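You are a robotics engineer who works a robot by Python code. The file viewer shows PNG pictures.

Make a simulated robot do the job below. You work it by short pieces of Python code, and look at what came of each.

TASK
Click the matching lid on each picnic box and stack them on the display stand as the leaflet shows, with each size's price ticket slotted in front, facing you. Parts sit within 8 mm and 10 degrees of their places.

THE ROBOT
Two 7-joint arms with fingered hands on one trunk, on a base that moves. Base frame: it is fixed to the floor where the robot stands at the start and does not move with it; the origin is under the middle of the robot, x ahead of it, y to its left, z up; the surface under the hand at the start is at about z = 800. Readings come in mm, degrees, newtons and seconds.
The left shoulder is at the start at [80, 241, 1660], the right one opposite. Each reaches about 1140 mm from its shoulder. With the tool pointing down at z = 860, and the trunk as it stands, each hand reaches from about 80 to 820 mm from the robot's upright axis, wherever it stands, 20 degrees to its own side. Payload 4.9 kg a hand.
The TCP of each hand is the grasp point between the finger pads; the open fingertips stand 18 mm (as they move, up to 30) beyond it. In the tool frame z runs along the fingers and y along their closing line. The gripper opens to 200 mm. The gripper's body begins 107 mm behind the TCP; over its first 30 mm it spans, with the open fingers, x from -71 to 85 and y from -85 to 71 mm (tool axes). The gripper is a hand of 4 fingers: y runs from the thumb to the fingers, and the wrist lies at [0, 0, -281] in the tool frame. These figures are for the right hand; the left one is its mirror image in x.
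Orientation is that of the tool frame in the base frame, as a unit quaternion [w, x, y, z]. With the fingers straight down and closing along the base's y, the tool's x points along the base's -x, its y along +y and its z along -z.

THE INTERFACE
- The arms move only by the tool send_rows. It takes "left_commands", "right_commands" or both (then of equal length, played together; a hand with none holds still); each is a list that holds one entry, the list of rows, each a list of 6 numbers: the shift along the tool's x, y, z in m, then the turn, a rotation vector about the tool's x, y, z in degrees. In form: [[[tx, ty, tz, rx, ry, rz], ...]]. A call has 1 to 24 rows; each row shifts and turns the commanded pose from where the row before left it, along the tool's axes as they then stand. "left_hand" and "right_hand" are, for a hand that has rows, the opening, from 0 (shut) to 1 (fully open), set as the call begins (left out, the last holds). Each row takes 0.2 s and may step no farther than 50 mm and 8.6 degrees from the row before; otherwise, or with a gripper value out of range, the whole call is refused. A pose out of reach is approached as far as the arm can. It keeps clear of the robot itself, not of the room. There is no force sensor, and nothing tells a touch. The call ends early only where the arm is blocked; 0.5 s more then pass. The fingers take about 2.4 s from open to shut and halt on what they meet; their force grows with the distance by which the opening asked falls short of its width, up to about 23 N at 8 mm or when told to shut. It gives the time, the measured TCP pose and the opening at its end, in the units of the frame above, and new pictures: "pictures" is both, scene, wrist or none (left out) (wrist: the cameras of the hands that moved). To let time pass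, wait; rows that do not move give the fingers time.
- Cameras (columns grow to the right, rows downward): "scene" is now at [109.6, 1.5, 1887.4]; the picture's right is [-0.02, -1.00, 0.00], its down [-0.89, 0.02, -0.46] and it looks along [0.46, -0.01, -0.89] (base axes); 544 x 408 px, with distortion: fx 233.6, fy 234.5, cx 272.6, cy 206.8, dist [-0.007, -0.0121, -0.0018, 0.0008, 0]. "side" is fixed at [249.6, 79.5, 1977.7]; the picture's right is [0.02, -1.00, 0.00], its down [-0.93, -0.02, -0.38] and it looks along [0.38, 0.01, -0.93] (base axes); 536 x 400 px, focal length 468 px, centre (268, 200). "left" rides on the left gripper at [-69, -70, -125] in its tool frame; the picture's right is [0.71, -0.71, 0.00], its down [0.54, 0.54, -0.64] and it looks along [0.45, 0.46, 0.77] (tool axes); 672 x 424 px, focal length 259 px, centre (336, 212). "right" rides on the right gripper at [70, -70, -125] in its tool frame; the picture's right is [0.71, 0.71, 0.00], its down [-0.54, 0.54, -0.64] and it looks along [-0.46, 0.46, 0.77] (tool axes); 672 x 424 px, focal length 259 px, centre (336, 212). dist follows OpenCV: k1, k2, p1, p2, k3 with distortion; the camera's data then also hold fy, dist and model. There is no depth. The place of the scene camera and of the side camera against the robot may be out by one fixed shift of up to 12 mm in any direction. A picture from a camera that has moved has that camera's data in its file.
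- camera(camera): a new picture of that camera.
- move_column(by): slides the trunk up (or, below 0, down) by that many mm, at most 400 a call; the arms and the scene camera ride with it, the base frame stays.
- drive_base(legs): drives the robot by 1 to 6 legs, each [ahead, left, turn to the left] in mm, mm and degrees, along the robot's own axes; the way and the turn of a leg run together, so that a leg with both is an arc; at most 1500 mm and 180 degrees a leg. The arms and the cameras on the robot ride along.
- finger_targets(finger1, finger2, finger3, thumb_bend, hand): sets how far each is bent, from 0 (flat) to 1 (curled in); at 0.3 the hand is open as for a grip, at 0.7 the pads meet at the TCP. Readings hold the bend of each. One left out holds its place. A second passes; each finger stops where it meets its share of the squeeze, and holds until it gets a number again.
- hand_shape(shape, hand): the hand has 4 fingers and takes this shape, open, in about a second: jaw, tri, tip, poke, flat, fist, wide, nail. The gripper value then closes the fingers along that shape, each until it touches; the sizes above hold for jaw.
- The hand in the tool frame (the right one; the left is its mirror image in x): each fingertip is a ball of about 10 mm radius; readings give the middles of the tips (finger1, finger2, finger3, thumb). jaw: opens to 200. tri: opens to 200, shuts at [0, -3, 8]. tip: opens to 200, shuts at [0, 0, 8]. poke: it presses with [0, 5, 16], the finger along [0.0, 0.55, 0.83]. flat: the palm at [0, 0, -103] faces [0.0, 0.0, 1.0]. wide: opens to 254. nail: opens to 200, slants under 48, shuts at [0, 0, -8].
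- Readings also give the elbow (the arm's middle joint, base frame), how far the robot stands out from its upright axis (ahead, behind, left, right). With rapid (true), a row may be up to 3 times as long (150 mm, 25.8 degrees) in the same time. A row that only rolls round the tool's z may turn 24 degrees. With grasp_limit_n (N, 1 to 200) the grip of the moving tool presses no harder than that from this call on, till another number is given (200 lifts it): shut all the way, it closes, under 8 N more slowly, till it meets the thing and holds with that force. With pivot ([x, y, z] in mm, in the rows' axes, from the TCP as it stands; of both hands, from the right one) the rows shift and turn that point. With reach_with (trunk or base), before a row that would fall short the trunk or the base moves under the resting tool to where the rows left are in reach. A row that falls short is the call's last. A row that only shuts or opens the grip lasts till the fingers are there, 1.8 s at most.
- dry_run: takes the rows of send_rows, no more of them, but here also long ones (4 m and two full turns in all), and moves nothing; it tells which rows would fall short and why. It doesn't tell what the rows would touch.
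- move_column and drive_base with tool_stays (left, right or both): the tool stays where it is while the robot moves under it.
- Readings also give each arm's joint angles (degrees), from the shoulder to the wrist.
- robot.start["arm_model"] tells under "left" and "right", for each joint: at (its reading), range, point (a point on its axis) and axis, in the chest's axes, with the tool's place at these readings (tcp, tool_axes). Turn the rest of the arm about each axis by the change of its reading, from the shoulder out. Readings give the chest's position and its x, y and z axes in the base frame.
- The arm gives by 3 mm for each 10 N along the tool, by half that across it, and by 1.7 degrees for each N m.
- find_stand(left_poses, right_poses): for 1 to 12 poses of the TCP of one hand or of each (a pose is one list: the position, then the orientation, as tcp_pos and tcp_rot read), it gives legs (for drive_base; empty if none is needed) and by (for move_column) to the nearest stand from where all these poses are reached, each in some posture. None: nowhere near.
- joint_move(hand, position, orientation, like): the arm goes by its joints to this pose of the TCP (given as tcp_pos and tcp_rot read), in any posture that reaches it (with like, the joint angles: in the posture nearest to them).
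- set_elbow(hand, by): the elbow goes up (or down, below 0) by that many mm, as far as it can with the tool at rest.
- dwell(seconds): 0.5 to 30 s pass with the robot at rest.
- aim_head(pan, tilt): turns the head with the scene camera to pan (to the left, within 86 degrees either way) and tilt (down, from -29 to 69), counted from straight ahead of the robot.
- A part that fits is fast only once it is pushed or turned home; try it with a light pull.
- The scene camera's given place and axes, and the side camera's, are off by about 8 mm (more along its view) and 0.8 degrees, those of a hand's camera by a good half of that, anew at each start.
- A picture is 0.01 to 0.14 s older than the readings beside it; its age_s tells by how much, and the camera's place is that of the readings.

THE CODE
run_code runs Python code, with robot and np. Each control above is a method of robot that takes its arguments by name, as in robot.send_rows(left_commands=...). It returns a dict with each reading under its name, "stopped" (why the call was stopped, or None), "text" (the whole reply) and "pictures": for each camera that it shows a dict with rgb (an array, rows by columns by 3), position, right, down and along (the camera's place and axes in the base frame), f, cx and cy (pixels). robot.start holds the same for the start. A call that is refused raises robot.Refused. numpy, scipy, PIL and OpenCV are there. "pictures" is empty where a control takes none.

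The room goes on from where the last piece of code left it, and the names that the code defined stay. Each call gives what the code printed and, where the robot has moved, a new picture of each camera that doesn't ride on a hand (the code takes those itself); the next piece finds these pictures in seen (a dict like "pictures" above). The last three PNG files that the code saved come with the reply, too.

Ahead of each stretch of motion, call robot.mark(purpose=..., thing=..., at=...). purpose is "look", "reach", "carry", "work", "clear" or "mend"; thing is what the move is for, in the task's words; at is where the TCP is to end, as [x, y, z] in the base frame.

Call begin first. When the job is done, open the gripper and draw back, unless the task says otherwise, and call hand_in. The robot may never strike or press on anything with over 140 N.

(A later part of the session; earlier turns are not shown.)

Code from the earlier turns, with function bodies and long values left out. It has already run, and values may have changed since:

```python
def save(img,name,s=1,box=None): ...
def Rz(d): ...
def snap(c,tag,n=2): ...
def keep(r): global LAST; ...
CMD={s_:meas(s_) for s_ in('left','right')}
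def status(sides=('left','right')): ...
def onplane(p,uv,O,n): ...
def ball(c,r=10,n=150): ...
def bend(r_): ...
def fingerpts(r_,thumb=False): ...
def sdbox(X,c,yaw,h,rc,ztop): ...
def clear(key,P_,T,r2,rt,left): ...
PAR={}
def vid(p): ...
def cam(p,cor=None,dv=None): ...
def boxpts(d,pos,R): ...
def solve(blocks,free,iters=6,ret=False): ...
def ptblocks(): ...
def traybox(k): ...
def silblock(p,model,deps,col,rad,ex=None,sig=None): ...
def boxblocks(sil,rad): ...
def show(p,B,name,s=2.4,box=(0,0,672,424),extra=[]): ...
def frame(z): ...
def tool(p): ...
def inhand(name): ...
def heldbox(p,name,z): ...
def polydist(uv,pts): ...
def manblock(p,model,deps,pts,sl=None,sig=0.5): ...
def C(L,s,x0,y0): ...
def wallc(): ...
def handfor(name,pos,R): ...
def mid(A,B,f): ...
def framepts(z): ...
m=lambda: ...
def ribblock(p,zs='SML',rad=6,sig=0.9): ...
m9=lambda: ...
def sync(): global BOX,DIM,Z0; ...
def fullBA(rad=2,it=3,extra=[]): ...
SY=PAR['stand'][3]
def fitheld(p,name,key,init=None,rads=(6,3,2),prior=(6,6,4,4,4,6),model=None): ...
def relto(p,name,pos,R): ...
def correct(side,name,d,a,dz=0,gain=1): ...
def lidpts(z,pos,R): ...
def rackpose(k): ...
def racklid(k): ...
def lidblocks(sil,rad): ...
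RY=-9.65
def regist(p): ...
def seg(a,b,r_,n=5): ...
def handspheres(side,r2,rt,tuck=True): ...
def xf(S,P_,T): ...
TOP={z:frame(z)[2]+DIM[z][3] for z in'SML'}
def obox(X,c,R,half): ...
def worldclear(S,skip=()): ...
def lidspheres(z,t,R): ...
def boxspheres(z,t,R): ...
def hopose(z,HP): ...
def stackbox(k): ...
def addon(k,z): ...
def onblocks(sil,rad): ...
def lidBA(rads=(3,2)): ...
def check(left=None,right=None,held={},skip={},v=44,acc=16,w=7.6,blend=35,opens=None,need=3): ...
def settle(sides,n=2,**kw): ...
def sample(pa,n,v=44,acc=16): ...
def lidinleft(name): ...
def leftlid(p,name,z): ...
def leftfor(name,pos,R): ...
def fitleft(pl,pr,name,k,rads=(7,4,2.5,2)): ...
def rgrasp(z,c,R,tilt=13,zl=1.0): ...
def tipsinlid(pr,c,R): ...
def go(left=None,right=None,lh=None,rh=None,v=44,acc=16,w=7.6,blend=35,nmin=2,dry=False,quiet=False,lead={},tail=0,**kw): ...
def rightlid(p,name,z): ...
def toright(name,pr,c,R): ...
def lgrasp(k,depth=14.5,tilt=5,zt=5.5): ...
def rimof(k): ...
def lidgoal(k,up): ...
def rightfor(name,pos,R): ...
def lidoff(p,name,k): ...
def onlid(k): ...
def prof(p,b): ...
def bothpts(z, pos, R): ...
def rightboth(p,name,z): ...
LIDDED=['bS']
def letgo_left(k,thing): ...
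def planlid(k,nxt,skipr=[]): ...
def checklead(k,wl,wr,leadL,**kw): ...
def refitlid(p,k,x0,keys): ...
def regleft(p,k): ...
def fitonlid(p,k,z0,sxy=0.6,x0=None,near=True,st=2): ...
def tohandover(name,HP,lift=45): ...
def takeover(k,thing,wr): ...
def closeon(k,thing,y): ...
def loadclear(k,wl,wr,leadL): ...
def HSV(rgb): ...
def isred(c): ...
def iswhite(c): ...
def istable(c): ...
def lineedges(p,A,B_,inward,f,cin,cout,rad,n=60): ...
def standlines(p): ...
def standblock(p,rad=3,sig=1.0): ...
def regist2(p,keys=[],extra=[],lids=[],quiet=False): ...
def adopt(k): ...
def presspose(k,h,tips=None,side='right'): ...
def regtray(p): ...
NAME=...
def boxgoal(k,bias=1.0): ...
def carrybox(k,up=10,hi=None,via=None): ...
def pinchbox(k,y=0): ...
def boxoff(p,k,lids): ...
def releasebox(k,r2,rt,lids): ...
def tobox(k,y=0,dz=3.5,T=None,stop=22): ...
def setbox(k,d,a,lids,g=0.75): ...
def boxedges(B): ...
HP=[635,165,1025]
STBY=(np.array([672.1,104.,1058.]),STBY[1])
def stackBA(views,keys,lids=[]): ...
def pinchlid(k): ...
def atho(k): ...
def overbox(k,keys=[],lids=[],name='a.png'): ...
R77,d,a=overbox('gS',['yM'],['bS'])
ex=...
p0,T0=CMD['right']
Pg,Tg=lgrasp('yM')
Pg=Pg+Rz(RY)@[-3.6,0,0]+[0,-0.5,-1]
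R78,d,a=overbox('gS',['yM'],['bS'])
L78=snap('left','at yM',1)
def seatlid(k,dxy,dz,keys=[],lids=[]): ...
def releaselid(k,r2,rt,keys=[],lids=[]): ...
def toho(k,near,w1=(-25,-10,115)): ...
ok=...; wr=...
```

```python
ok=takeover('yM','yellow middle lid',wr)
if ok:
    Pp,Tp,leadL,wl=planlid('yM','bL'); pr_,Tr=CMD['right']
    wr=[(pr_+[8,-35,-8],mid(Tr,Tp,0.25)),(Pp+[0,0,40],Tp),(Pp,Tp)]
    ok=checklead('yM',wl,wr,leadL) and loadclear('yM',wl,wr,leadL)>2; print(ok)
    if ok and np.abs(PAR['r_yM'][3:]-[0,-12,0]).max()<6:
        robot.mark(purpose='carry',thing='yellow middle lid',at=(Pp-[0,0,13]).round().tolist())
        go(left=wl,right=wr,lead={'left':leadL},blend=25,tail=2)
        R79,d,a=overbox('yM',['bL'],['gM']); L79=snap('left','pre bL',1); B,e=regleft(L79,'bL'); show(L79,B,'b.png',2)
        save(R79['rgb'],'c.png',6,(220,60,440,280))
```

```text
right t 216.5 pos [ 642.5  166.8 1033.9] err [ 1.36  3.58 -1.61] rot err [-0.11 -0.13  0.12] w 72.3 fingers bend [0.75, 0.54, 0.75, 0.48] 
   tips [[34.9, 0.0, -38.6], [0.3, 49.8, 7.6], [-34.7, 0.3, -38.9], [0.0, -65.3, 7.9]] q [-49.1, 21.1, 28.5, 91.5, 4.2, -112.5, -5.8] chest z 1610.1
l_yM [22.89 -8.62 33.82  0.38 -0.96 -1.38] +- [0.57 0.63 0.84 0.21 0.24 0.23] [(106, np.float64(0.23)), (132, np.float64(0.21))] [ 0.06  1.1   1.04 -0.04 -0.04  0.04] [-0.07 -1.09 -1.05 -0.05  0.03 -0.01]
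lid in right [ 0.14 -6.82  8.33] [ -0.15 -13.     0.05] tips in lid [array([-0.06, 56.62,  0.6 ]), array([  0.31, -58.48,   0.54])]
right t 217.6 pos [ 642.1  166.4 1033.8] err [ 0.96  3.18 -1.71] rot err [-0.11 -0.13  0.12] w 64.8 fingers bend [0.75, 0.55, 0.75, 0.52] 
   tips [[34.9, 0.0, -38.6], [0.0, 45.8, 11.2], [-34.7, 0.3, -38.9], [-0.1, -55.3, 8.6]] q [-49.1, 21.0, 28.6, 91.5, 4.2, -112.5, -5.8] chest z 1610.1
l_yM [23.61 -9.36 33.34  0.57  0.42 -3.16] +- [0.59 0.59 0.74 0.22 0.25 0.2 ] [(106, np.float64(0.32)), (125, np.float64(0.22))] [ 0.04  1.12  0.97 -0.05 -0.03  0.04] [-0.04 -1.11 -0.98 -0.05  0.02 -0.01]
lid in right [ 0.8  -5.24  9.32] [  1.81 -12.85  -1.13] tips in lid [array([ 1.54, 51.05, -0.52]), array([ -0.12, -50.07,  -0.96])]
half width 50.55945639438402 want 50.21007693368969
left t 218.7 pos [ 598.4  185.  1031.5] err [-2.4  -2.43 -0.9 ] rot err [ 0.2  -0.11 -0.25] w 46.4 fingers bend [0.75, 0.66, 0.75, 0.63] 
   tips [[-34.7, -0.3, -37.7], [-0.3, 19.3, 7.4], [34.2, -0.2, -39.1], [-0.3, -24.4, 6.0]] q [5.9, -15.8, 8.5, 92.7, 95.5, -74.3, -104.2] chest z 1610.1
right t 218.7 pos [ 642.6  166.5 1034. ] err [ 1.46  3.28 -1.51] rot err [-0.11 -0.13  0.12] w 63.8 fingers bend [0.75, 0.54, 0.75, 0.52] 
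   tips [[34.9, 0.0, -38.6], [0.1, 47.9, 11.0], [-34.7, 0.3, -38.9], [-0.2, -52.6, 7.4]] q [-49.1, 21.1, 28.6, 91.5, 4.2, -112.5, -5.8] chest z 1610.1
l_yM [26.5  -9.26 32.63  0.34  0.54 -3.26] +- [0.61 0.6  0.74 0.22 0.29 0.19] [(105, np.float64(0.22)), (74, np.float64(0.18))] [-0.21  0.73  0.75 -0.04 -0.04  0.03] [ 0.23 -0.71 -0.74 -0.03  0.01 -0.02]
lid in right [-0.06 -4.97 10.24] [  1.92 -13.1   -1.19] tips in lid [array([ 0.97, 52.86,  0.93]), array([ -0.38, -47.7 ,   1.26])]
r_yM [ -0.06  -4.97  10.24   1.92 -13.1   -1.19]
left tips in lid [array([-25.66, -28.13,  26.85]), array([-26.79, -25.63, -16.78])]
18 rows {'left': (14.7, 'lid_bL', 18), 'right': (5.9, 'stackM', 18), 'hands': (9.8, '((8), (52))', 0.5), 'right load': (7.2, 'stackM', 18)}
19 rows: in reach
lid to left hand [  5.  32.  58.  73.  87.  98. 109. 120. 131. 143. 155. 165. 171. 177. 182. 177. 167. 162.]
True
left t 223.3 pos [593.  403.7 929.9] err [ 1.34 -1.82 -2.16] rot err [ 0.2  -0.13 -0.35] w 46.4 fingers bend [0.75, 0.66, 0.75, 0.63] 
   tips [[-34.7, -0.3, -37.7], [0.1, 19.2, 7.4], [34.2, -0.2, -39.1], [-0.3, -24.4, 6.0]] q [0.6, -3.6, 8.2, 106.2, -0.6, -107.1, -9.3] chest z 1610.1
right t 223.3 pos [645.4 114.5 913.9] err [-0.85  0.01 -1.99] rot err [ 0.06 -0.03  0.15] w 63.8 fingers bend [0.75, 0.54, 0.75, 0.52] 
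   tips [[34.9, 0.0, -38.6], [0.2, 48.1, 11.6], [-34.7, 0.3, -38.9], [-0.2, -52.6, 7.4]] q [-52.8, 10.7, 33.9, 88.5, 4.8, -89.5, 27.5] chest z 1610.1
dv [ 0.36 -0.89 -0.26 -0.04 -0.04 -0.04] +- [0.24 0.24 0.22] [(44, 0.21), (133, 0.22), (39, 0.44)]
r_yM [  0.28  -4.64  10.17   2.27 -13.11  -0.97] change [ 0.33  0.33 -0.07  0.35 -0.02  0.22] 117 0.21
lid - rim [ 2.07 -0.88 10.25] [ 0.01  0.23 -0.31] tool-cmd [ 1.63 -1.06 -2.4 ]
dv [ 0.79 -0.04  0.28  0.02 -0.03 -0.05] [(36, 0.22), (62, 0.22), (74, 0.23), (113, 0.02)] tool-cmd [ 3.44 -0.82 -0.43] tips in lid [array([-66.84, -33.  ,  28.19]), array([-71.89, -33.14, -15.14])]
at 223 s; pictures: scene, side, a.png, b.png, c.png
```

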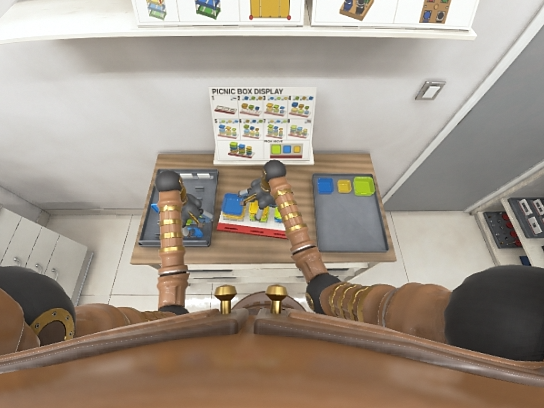

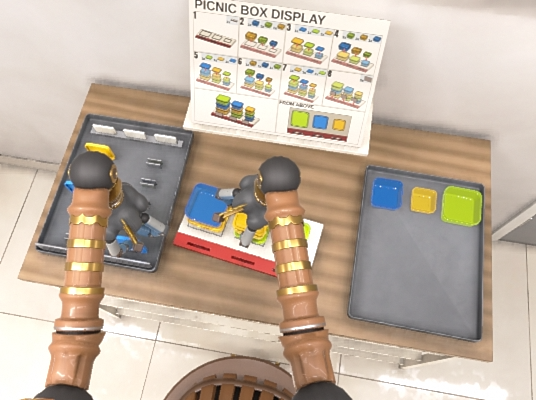

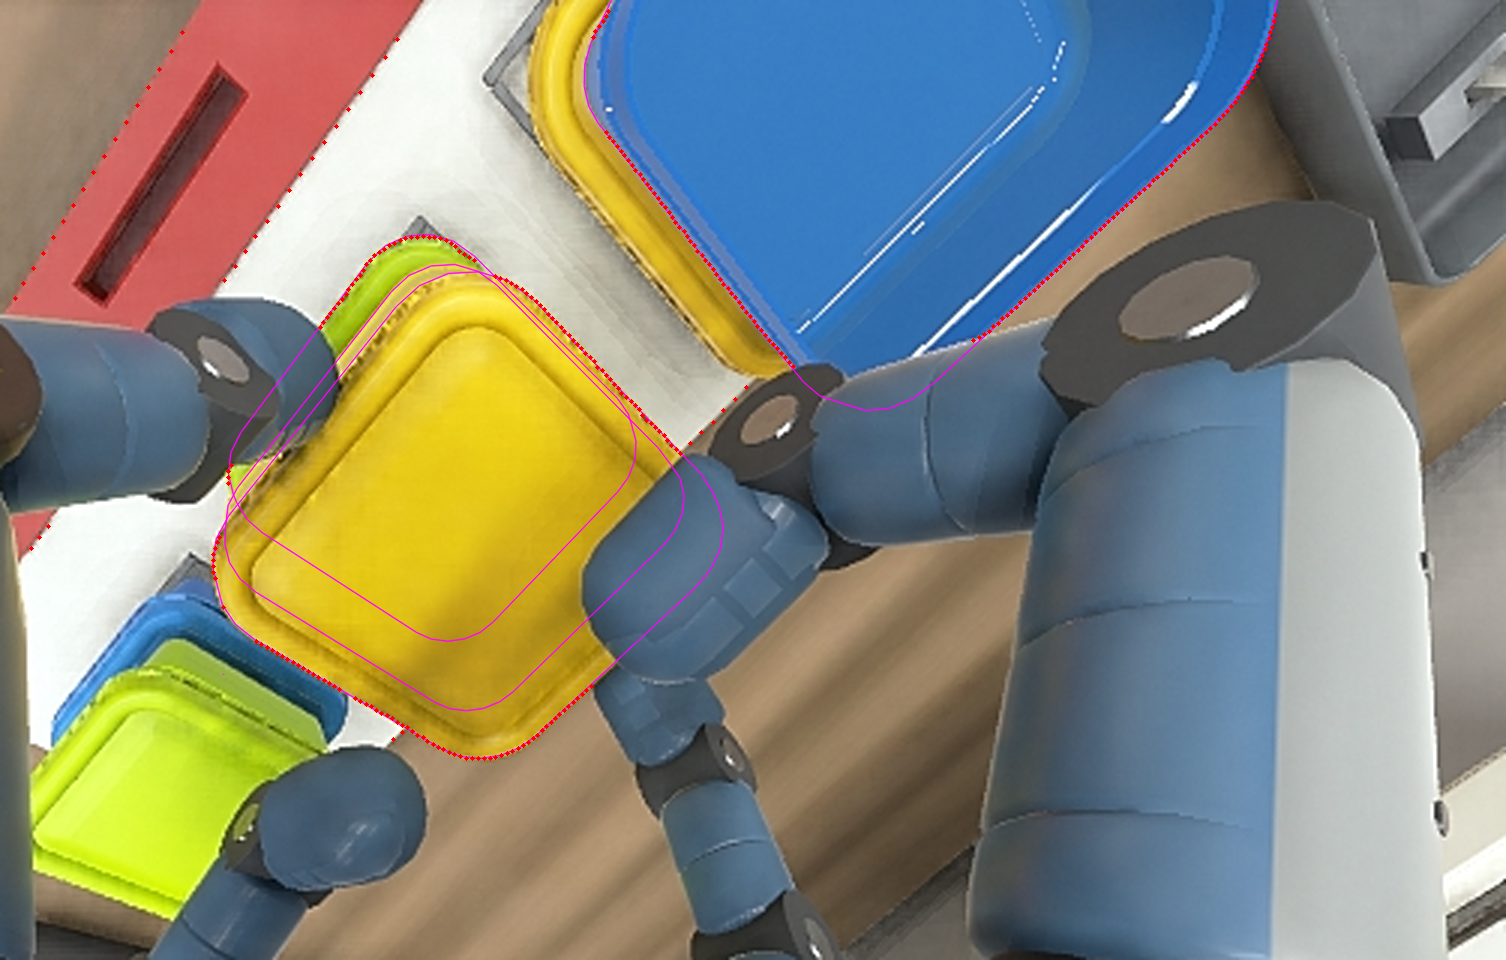

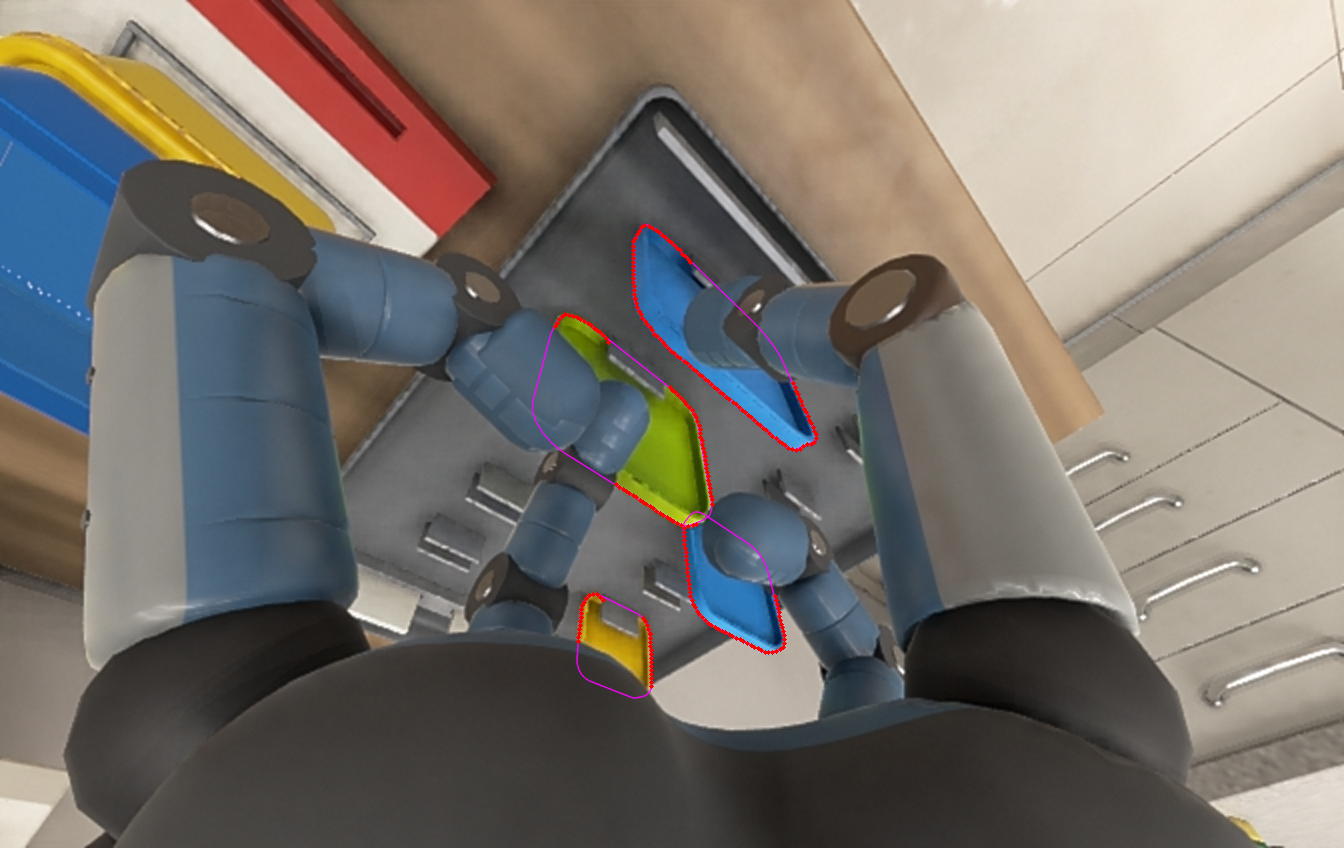

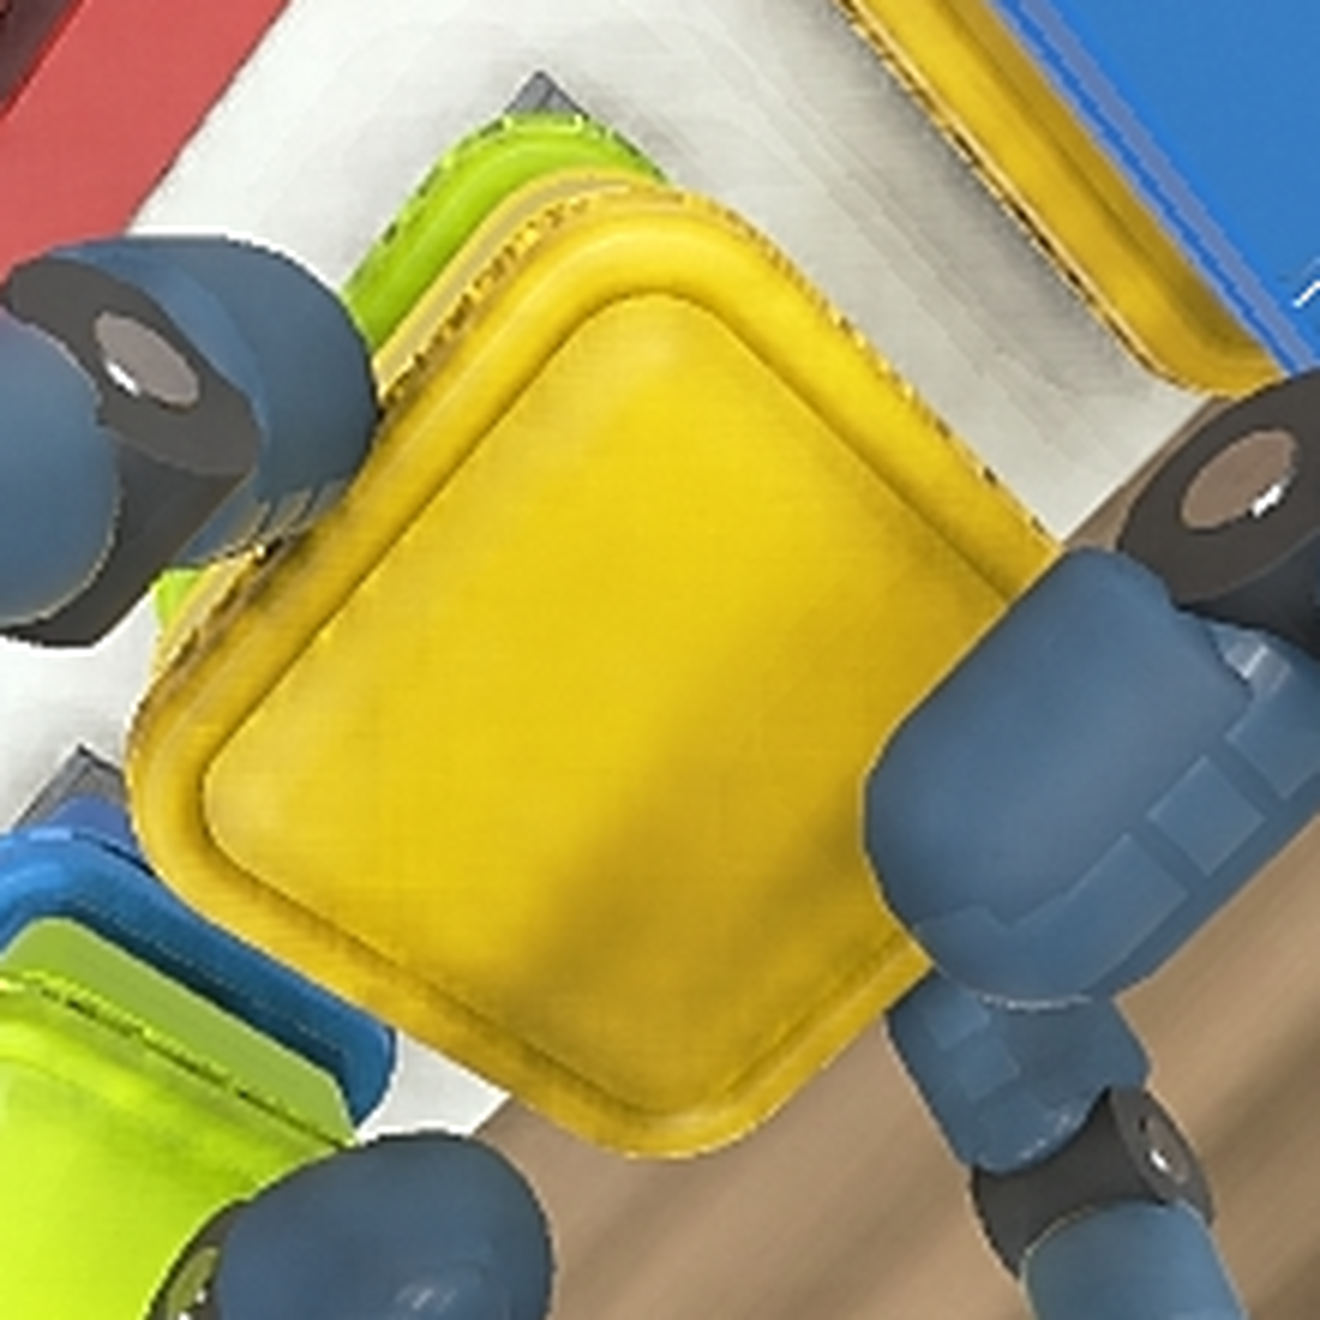

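```python
p0,T0=CMD['right']; Pg,Tg=lgrasp('bL'); Pg=Pg+Rz(RY)@[-2.0,0,0]+[0,0,-0.5]
print(check(left=[(Pg,Tg)],skip={'left':['lid_bL']}))
go(left=[(Pg,Tg)],right=[(p0-d*[0.7,0.7,0]+[0,0,6.0-d[2]],T0)],acc=8,v=14,tail=1)
R80,d,a=overbox('yM',['bL'],['gM'])
L80=snap('left','at bL',1); B,e=regleft(L80,'bL')
```

```text
3 rows {'left': (-1.5, 'lid_gL', 3), 'hands': (128.0, '((72), (57))', 0.5)}
False
left t 224.6 pos [590.6 404.7 895.8] err [ 0.91 -1.16  0.24] rot err [ 0.2  -0.13 -0.35] w 46.4 fingers bend [0.75, 0.66, 0.75, 0.63] 
   tips [[-34.7, -0.3, -37.7], [0.1, 19.2, 7.4], [34.2, -0.2, -39.1], [-0.3, -24.4, 6.0]] q [0.6, -4.2, 8.2, 101.9, -0.5, -102.3, -9.2] chest z 1610.1
right t 224.6 pos [643.7 116.3 909.3] err [-1.1   1.19 -2.35] rot err [ 0.06 -0.03  0.15] w 63.5 fingers bend [0.75, 0.54, 0.75, 0.52] 
   tips [[34.9, 0.0, -38.6], [0.2, 48.1, 11.6], [-34.7, 0.3, -38.9], [-0.2, -52.6, 7.4]] q [-53.0, 10.3, 33.8, 88.3, 5.0, -89.0, 27.7] chest z 1610.1
dv [ 1.78 -1.19 -0.55 -0.09 -0.09 -0.  ] +- [0.23 0.24 0.21] [(42, 0.25), (125, 0.17), (41, 0.21)]
r_yM [  0.15  -6.    10.12   2.51 -13.32  -0.75] change [-0.13 -1.36 -0.05  0.25 -0.2   0.22] 107 0.16
lid - rim [ 0.11 -0.46  5.81] [-0.23  0.5  -0.47] tool-cmd [ 2.45 -1.54 -2.55]
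dv [ 0.63  1.55 -0.21  0.08 -0.   -0.07] [(13, 0.21), (77, 0.19), (39, 0.54), (142, 0.1)] tool-cmd [4.15 1.49 0.33] tips in lid [array([-31.08, -30.59,  26.42]), array([-36.2 , -30.73, -16.9 ])]
at 225 s; pictures: scene, side, a.png
```

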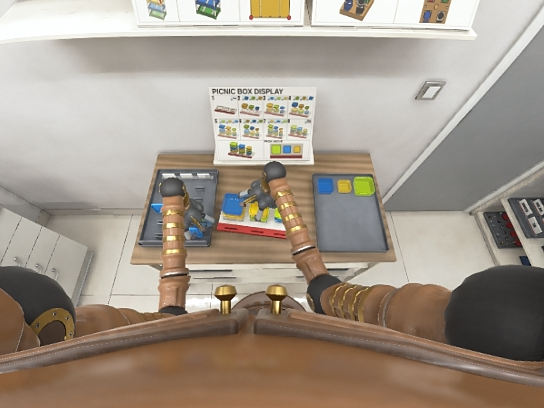

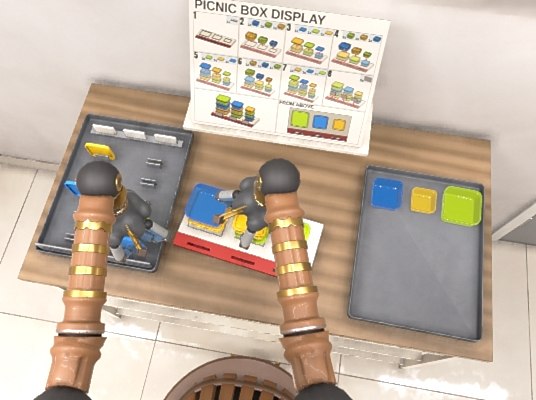

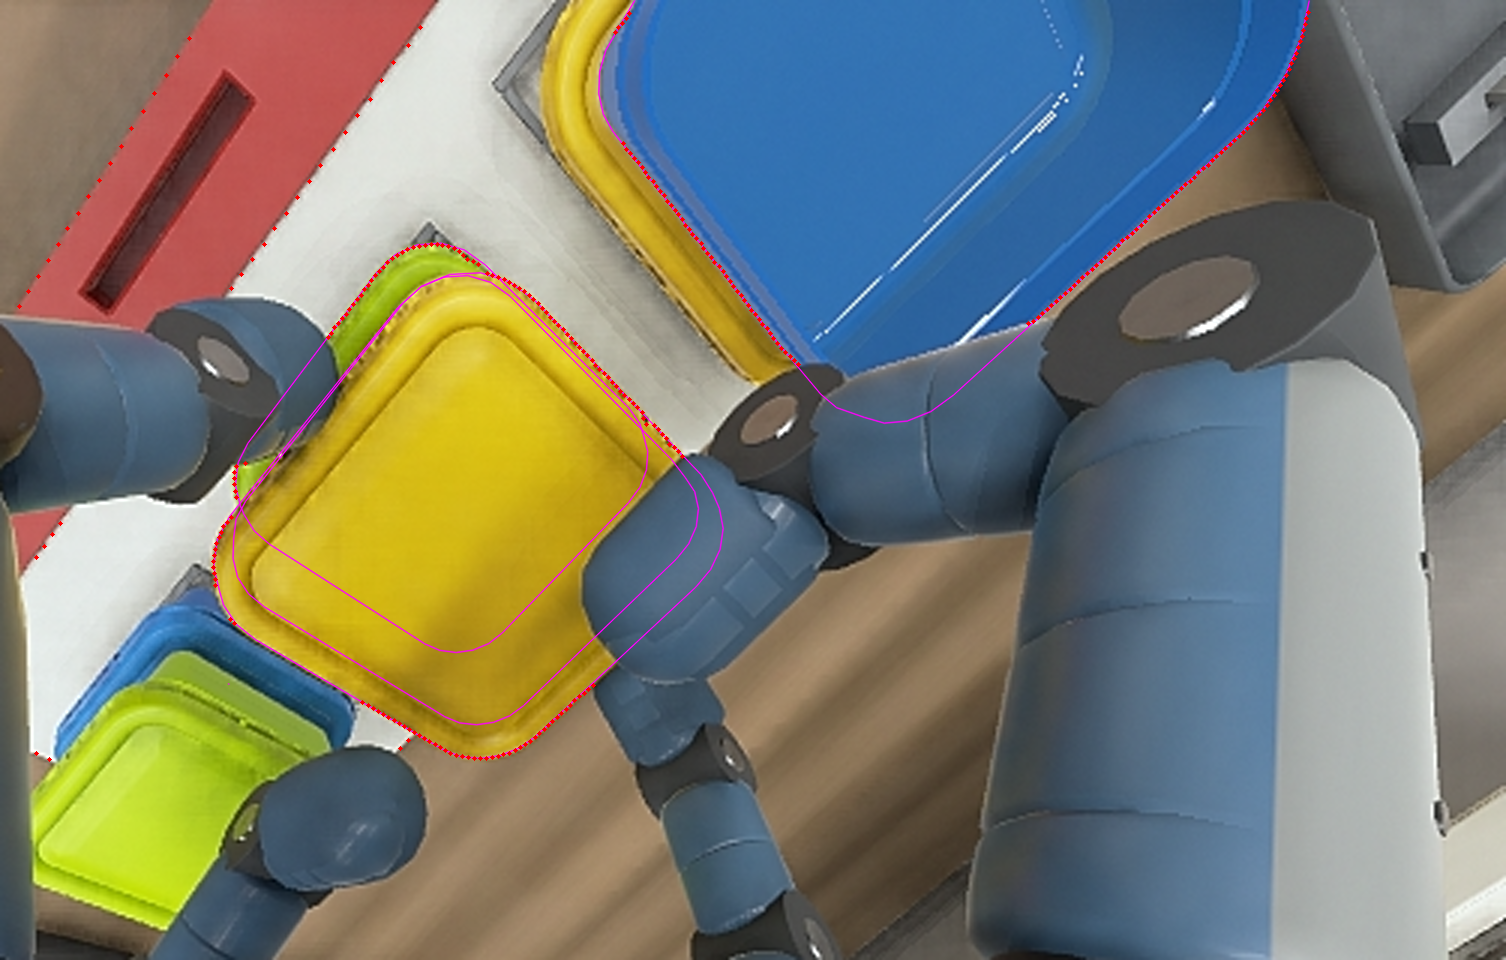

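```python
show(L80,B,'a.png',5,(230,90,450,300))
x0=PAR['lid_gL'].copy()
for rad in(3,2):
    LB=lidblocks([(L80,'gL')],rad); sd=solve(LB,['lid_gL'],4)
print(PAR['lid_gL']-x0,sd); PAR['lid_gL']=x0
```

```text
[-0.41  0.65  0.33  3.16] {'lid_gL': array([0.37, 0.2 , 0.3 , 0.25])}
at 225 s; pictures: a.png
```

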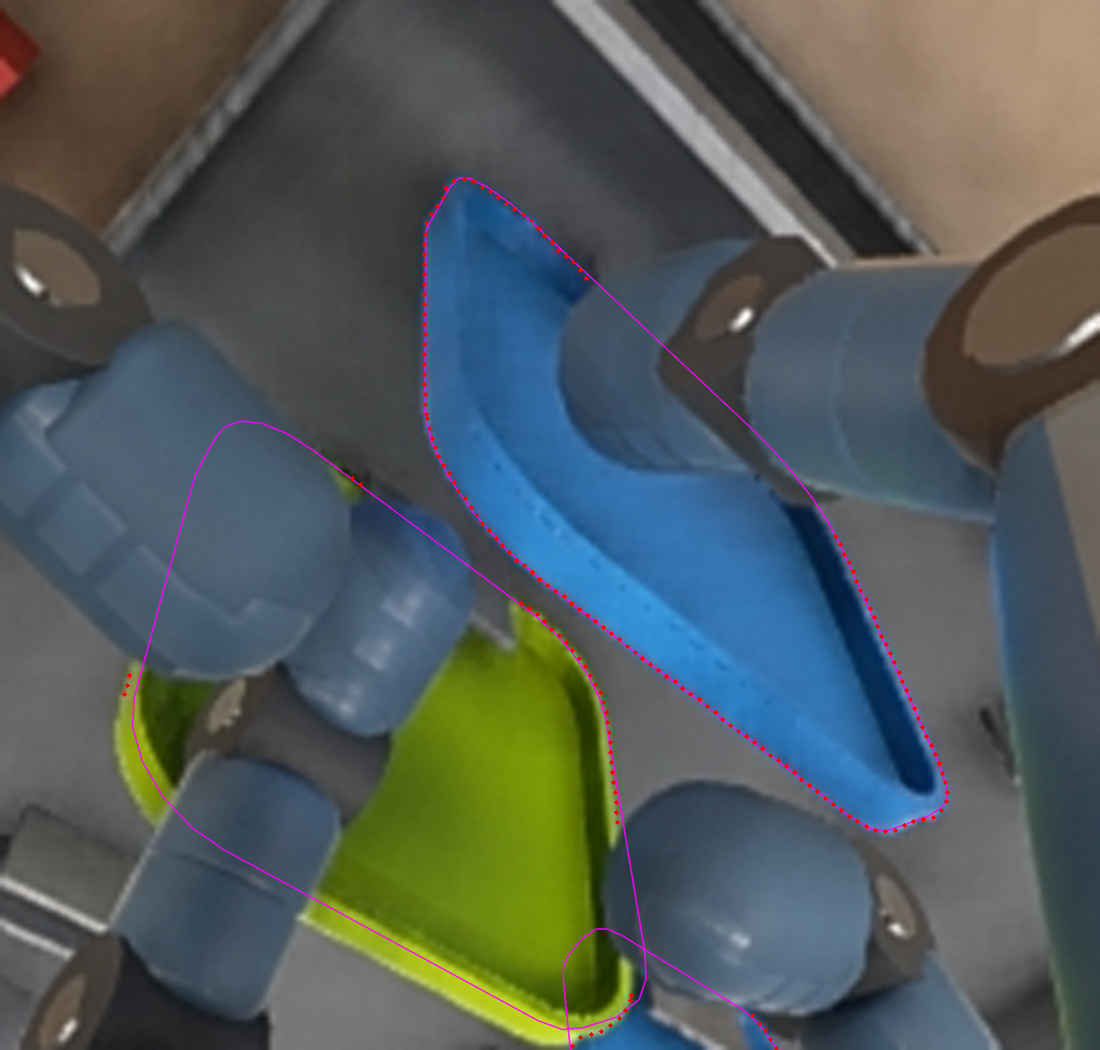

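```python
okL=pinchlid('bL')
robot.mark(purpose='carry',thing='yellow middle lid',at=(CMD['right'][0]-[0,0,6]).round().tolist())
ok=seatlid('yM',(-0.1,0.3),-5.4,['bL'],['gM'])
if ok:
    x=PAR['ol_yM']; dd=frame('M')[:2]-x[:2]; print('to centre',dd)
    p0,T0=CMD['right']; go(right=[(p0+np.r_[Rz(SY)[:2,0]*1.8,0],T0)],nmin=1)
    ok=releaselid('yM',64,63,['bL'],['gM'])
print(ok,okL)
```

```text
left t 225.9 pos [590.8 404.6 896. ] err [ 1.11 -1.26  0.44] rot err [ 0.28 -0.22 -0.36] w 43.2 fingers bend [0.75, 0.72, 0.75, 0.68] 
   tips [[-34.7, -0.3, -37.7], [0.8, 4.4, 4.3], [34.2, -0.2, -39.1], [0.1, -14.3, 5.9]] q [0.6, -4.2, 8.2, 101.9, -0.5, -102.2, -9.2] chest z 1610.1
l_bL [30.62 -5.52 39.61 -5.5  -2.16 -0.75] +- [0.29 0.23 0.51 0.16 0.36 0.16] n 113 med res 0.06
right t 226.9 pos [644.4 114.9 906.1] err [-0.3  -0.51 -0.15] rot err [-0.    0.06  0.16] w 63.1 fingers bend [0.75, 0.54, 0.75, 0.52] 
   tips [[34.9, 0.0, -38.6], [0.2, 48.1, 11.6], [-34.7, 0.3, -38.9], [0.1, -51.3, 7.6]] q [-52.8, 10.5, 33.7, 87.5, 5.0, -88.5, 27.6] chest z 1610.1
dv [ 0.4  -1.27 -0.49 -0.06 -0.02 -0.07] +- [0.23 0.24 0.2 ] [(41, 0.19), (121, 0.23), (42, 0.33)]
lid on box yM [ 0.55  0.18  2.76 -0.05 -0.13  1.41] +- [0.18 0.12 0.47 0.27 0.98 0.51] 130 0.2
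lid in right [ 0.84 -4.25  9.19] [  1.77 -13.03  -0.96] tips in lid [array([ 1.13, 52.39, -0.99]), array([  0.13, -47.08,   0.03])]
False True
at 227 s; pictures: scene, side, c.png, a.png
```

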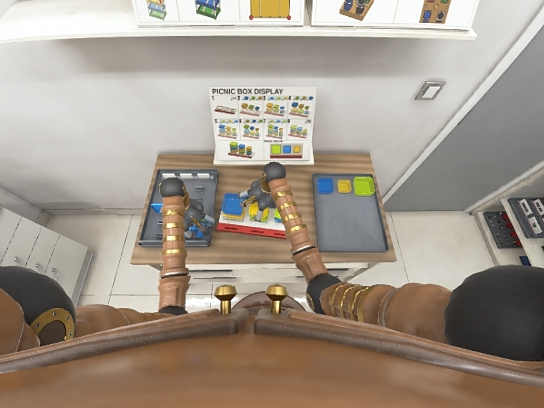

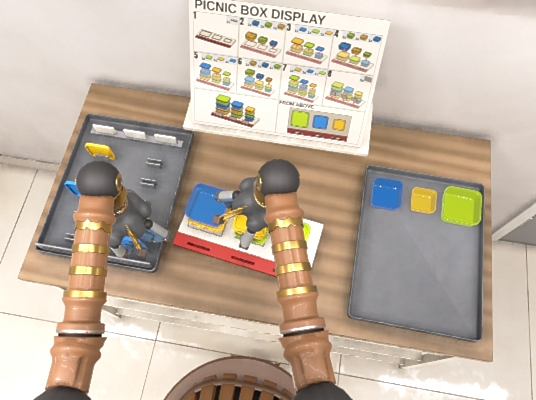

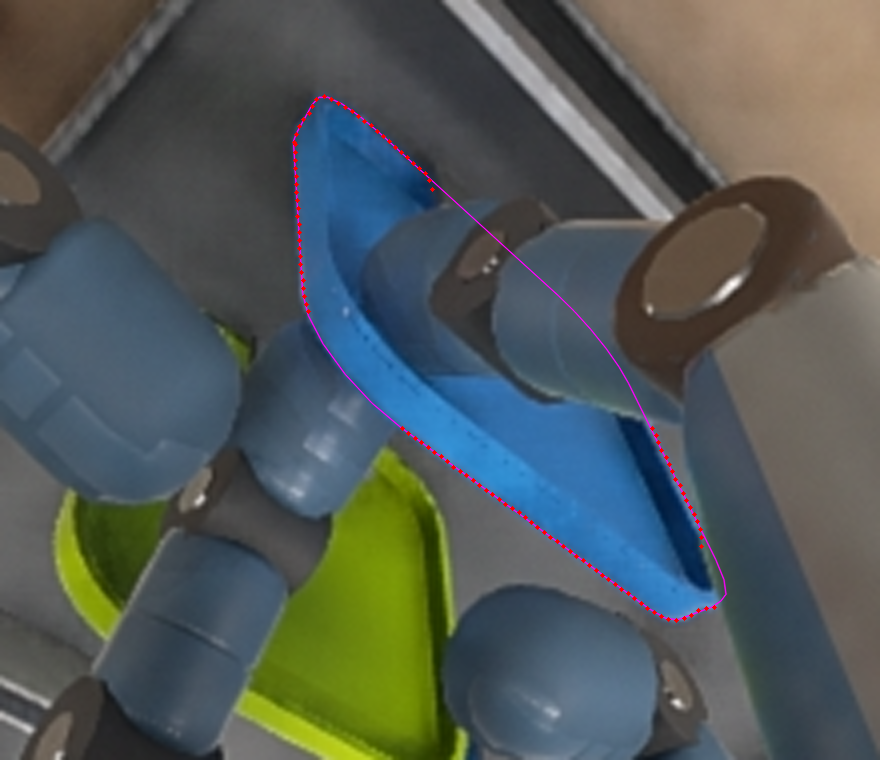

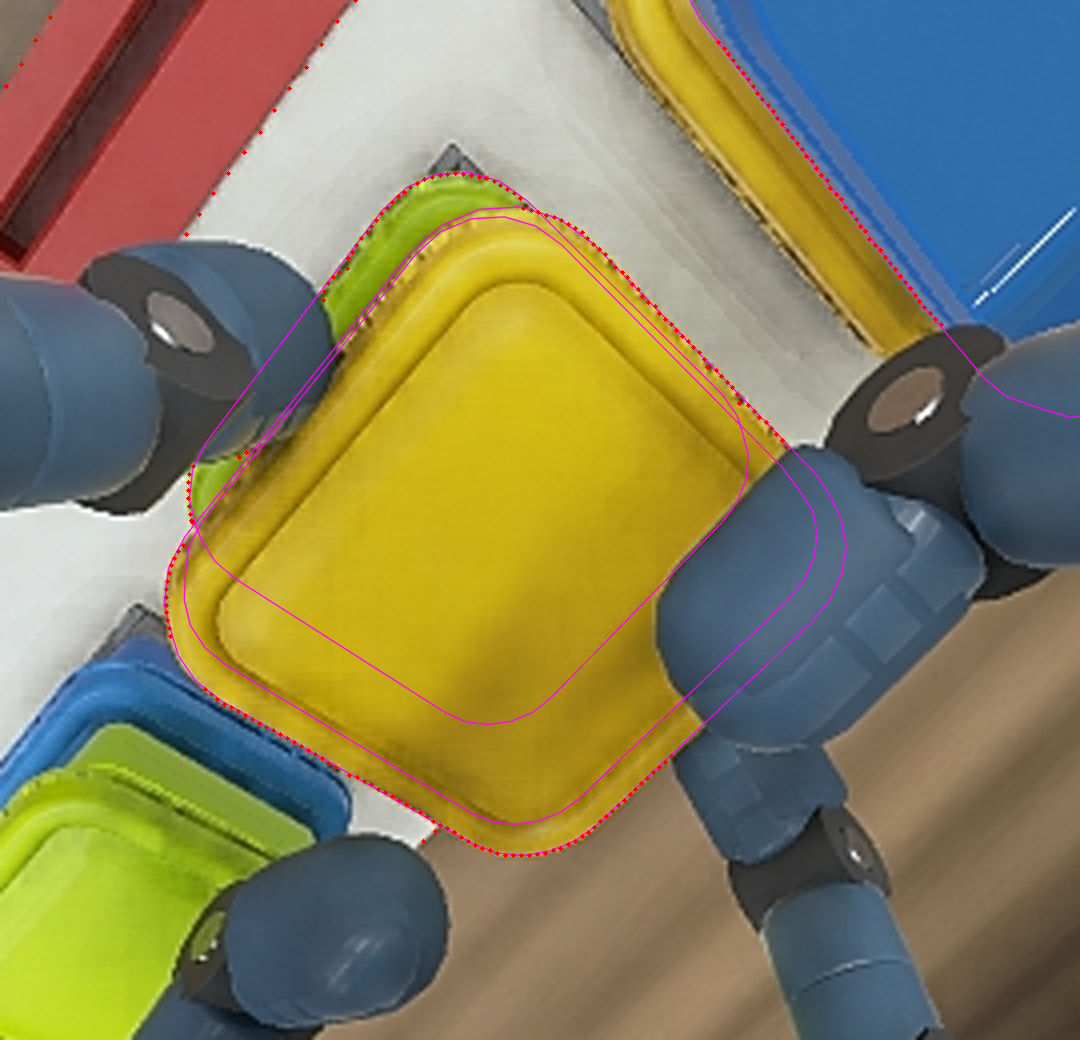

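```python
p0,T0=CMD['right']; u=Rz(SY)@[-1,0,0]
robot.mark(purpose='mend',thing='yellow middle lid',at=(p0+1.5*u-[0,0,2]).round().tolist())
go(right=[(p0+[0,0,1.8]+1.5*u,T0)],nmin=1,quiet=True)
ok=seatlid('yM',(0,0),-3.6,['bL'],['gM']); print(ok)
```

```text
right t 228.2 pos [643.7 118.  904.2] err [ 0.43  2.15 -0.25] rot err [-0.02 -0.09  0.05] w 62.7 fingers bend [0.75, 0.54, 0.75, 0.52] 
   tips [[34.9, 0.0, -38.6], [0.2, 48.1, 11.6], [-34.7, 0.3, -38.9], [0.1, -51.3, 7.6]] q [-52.8, 10.4, 33.6, 87.3, 5.0, -88.0, 27.6] chest z 1610.1
dv [ 0.48 -0.65 -0.77 -0.03 -0.03 -0.06] +- [0.24 0.23 0.21] [(39, 0.2), (104, 0.21), (41, 0.23)]
lid on box yM [ 0.78  0.55 -0.29 -0.12 -0.32  0.37] +- [0.17 0.11 0.48 0.26 0.91 0.67] 119 0.2
lid in right [ 0.26 -4.04  9.08] [  2.03 -13.18  -0.93] tips in lid [array([ 0.54, 52.2 , -0.73]), array([ -0.46, -47.28,  -0.17])]
True
at 228 s; pictures: scene, side, a.png
```

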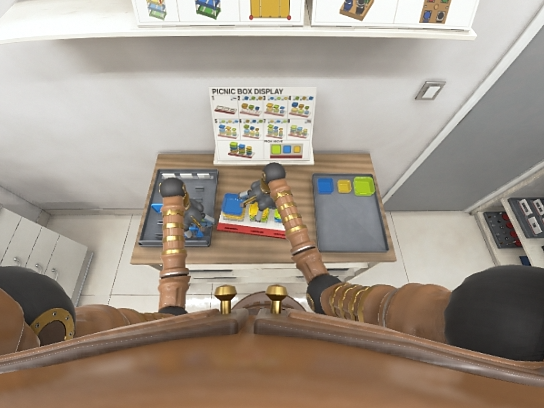

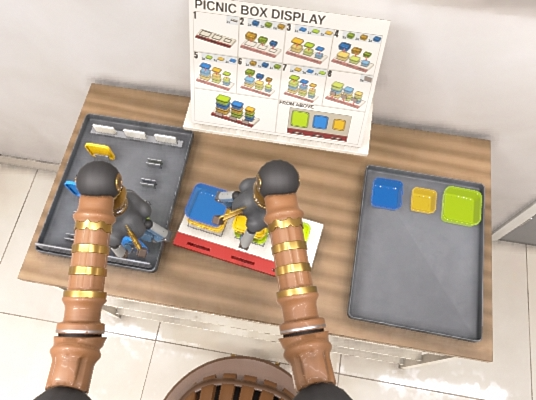

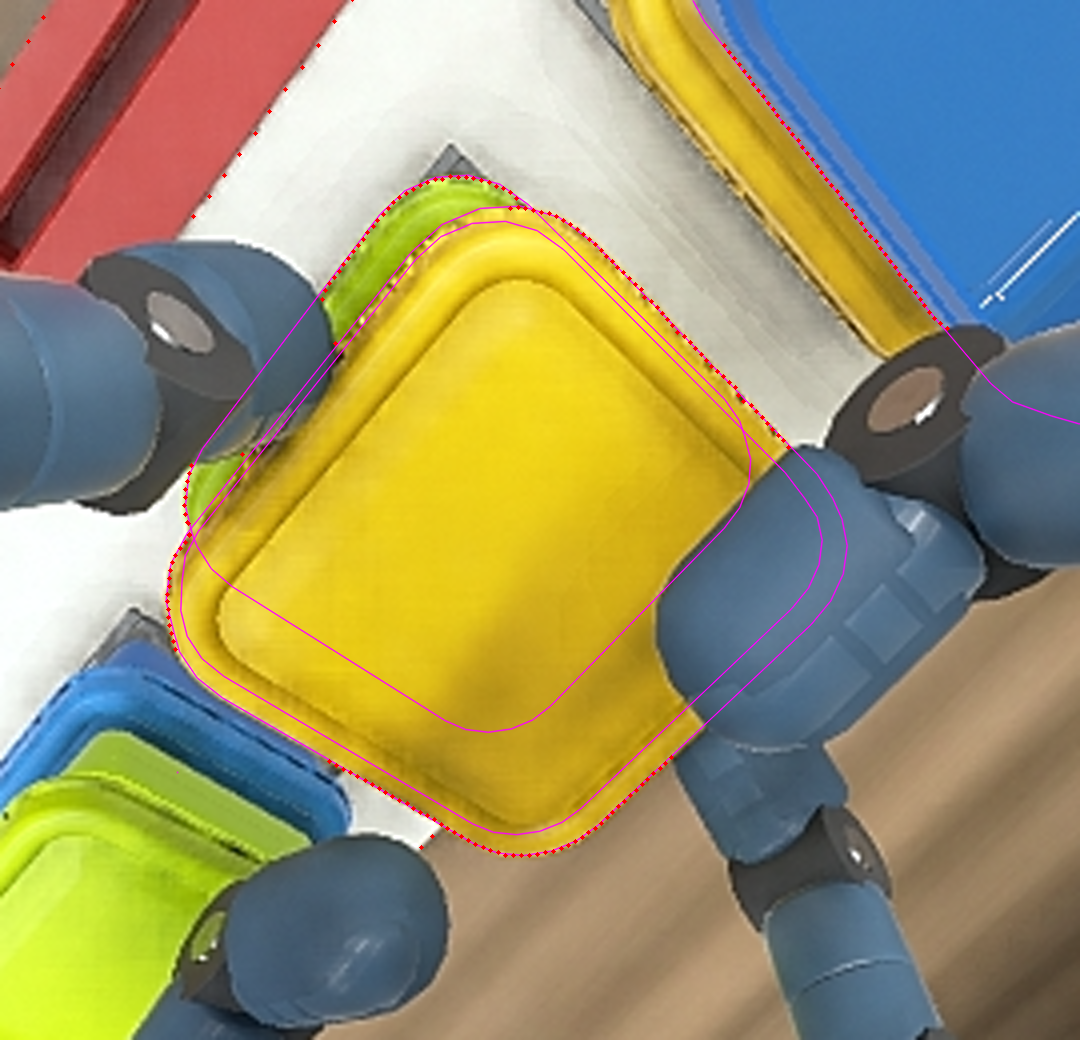

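```python
p0,T0=CMD['right']; robot.mark(purpose='carry',thing='yellow middle lid',at=(p0+[2,-1,0]).round().tolist())
go(right=[(p0+[2.0,-1.2,0],T0)],nmin=1)
ok=releaselid('yM',64,63,['bL'],['gM'])
if ok: ok,wr=toho('bL',['M'],(-15,0,110))
print(ok)
```

```text
right t 228.7 pos [646.5 113.8 903.6] err [ 1.23 -0.85 -0.85] rot err [-0.02 -0.09  0.05] w 62.7 fingers bend [0.75, 0.54, 0.75, 0.52] 
   tips [[34.9, 0.0, -38.6], [0.2, 48.1, 11.6], [-34.7, 0.3, -38.9], [0.1, -51.3, 7.6]] q [-52.6, 10.6, 33.7, 87.1, 4.9, -88.1, 27.3] chest z 1610.1
right t 229.8 pos [646.4 113.9 903.4] err [ 1.13 -0.75 -1.05] rot err [-0.02 -0.09  0.05] w 72.1 fingers bend [0.75, 0.48, 0.75, 0.48] 
   tips [[34.9, 0.0, -38.6], [0.3, 65.1, 9.2], [-34.7, 0.3, -38.9], [0.3, -65.1, 8.9]] q [-52.6, 10.6, 33.7, 87.1, 4.9, -88.1, 27.3] chest z 1610.1
dv [ 0.09 -0.76 -0.15 -0.04 -0.02 -0.13] +- [0.26 0.23 0.21] [(44, 0.23), (119, 0.2), (44, 2.16)]
lid on box yM [ 1.15 -0.73  0.88 -0.21 -0.8  -0.7 ] +- [0.22 0.11 0.44 0.27 0.8  0.84] 116 0.19
lid in right [ 0.45 -4.91  9.78] [  2.05 -12.88  -0.97] tips in lid [array([ 1.73, 69.93,  2.88]), array([ -0.9 , -60.18,  -1.19])]
yM off its frame by [-2.29  0.6  40.03  0.11]
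17 rows {'left': (38.1, 'lid_gL', 0.5), 'right': (41.3, 'stackS', 0.5), 'hands': (51.5, '((11), (57))', 17), 'left load': (21.8, 'lid_gL', 6)}
19 rows: in reach
left t 234.2 pos [ 589.   190.3 1031.8] err [-2.64  0.29 -0.6 ] rot err [-0.   -0.29 -0.23] w 42.1 fingers bend [0.75, 0.72, 0.75, 0.68] 
   tips [[-34.7, -0.3, -37.7], [1.4, 4.9, 3.4], [34.2, -0.2, -39.1], [-0.6, -13.9, 4.9]] q [5.7, -17.6, 8.8, 94.0, 96.1, -73.4, -104.9] chest z 1609.9
right t 234.2 pos [ 672.3  106.1 1056.1] err [ 0.2  2.1 -1.9] rot err [-0.25  0.04  0.36] w 72.1 fingers bend [0.75, 0.48, 0.75, 0.48] 
   tips [[34.9, 0.0, -38.6], [-0.2, 64.6, 7.9], [-34.7, 0.3, -38.9], [0.3, -65.1, 8.9]] q [-45.8, 22.3, 24.1, 93.4, -10.0, -113.6, -10.6] chest z 1609.9
l_bL [30.17 -8.77 39.07 -1.15 -2.08 -3.88] +- [0.62 0.75 0.9  0.31 0.2  0.28] [(65, np.float64(0.2)), (162, np.float64(0.21))] [-0.17  0.35 -0.31 -0.    0.01  0.  ] [ 0.19 -0.32  0.29 -0.01 -0.01  0.  ]
[ 633.11  166.23 1023.54] [-1.44  2.51 -0.14] right tool-cmd [-0.25  1.5  -1.79]
5 rows {'right': (105.8, 'leaflet', 0.5), 'hands': (11.1, '((9), (52))', 5)}
5 rows {'right': (110.8, 'leaflet', 0.5), 'hands': (10.9, '((9), (52))', 5)}
True
at 234 s; pictures: scene, side, a.png, b.png
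```

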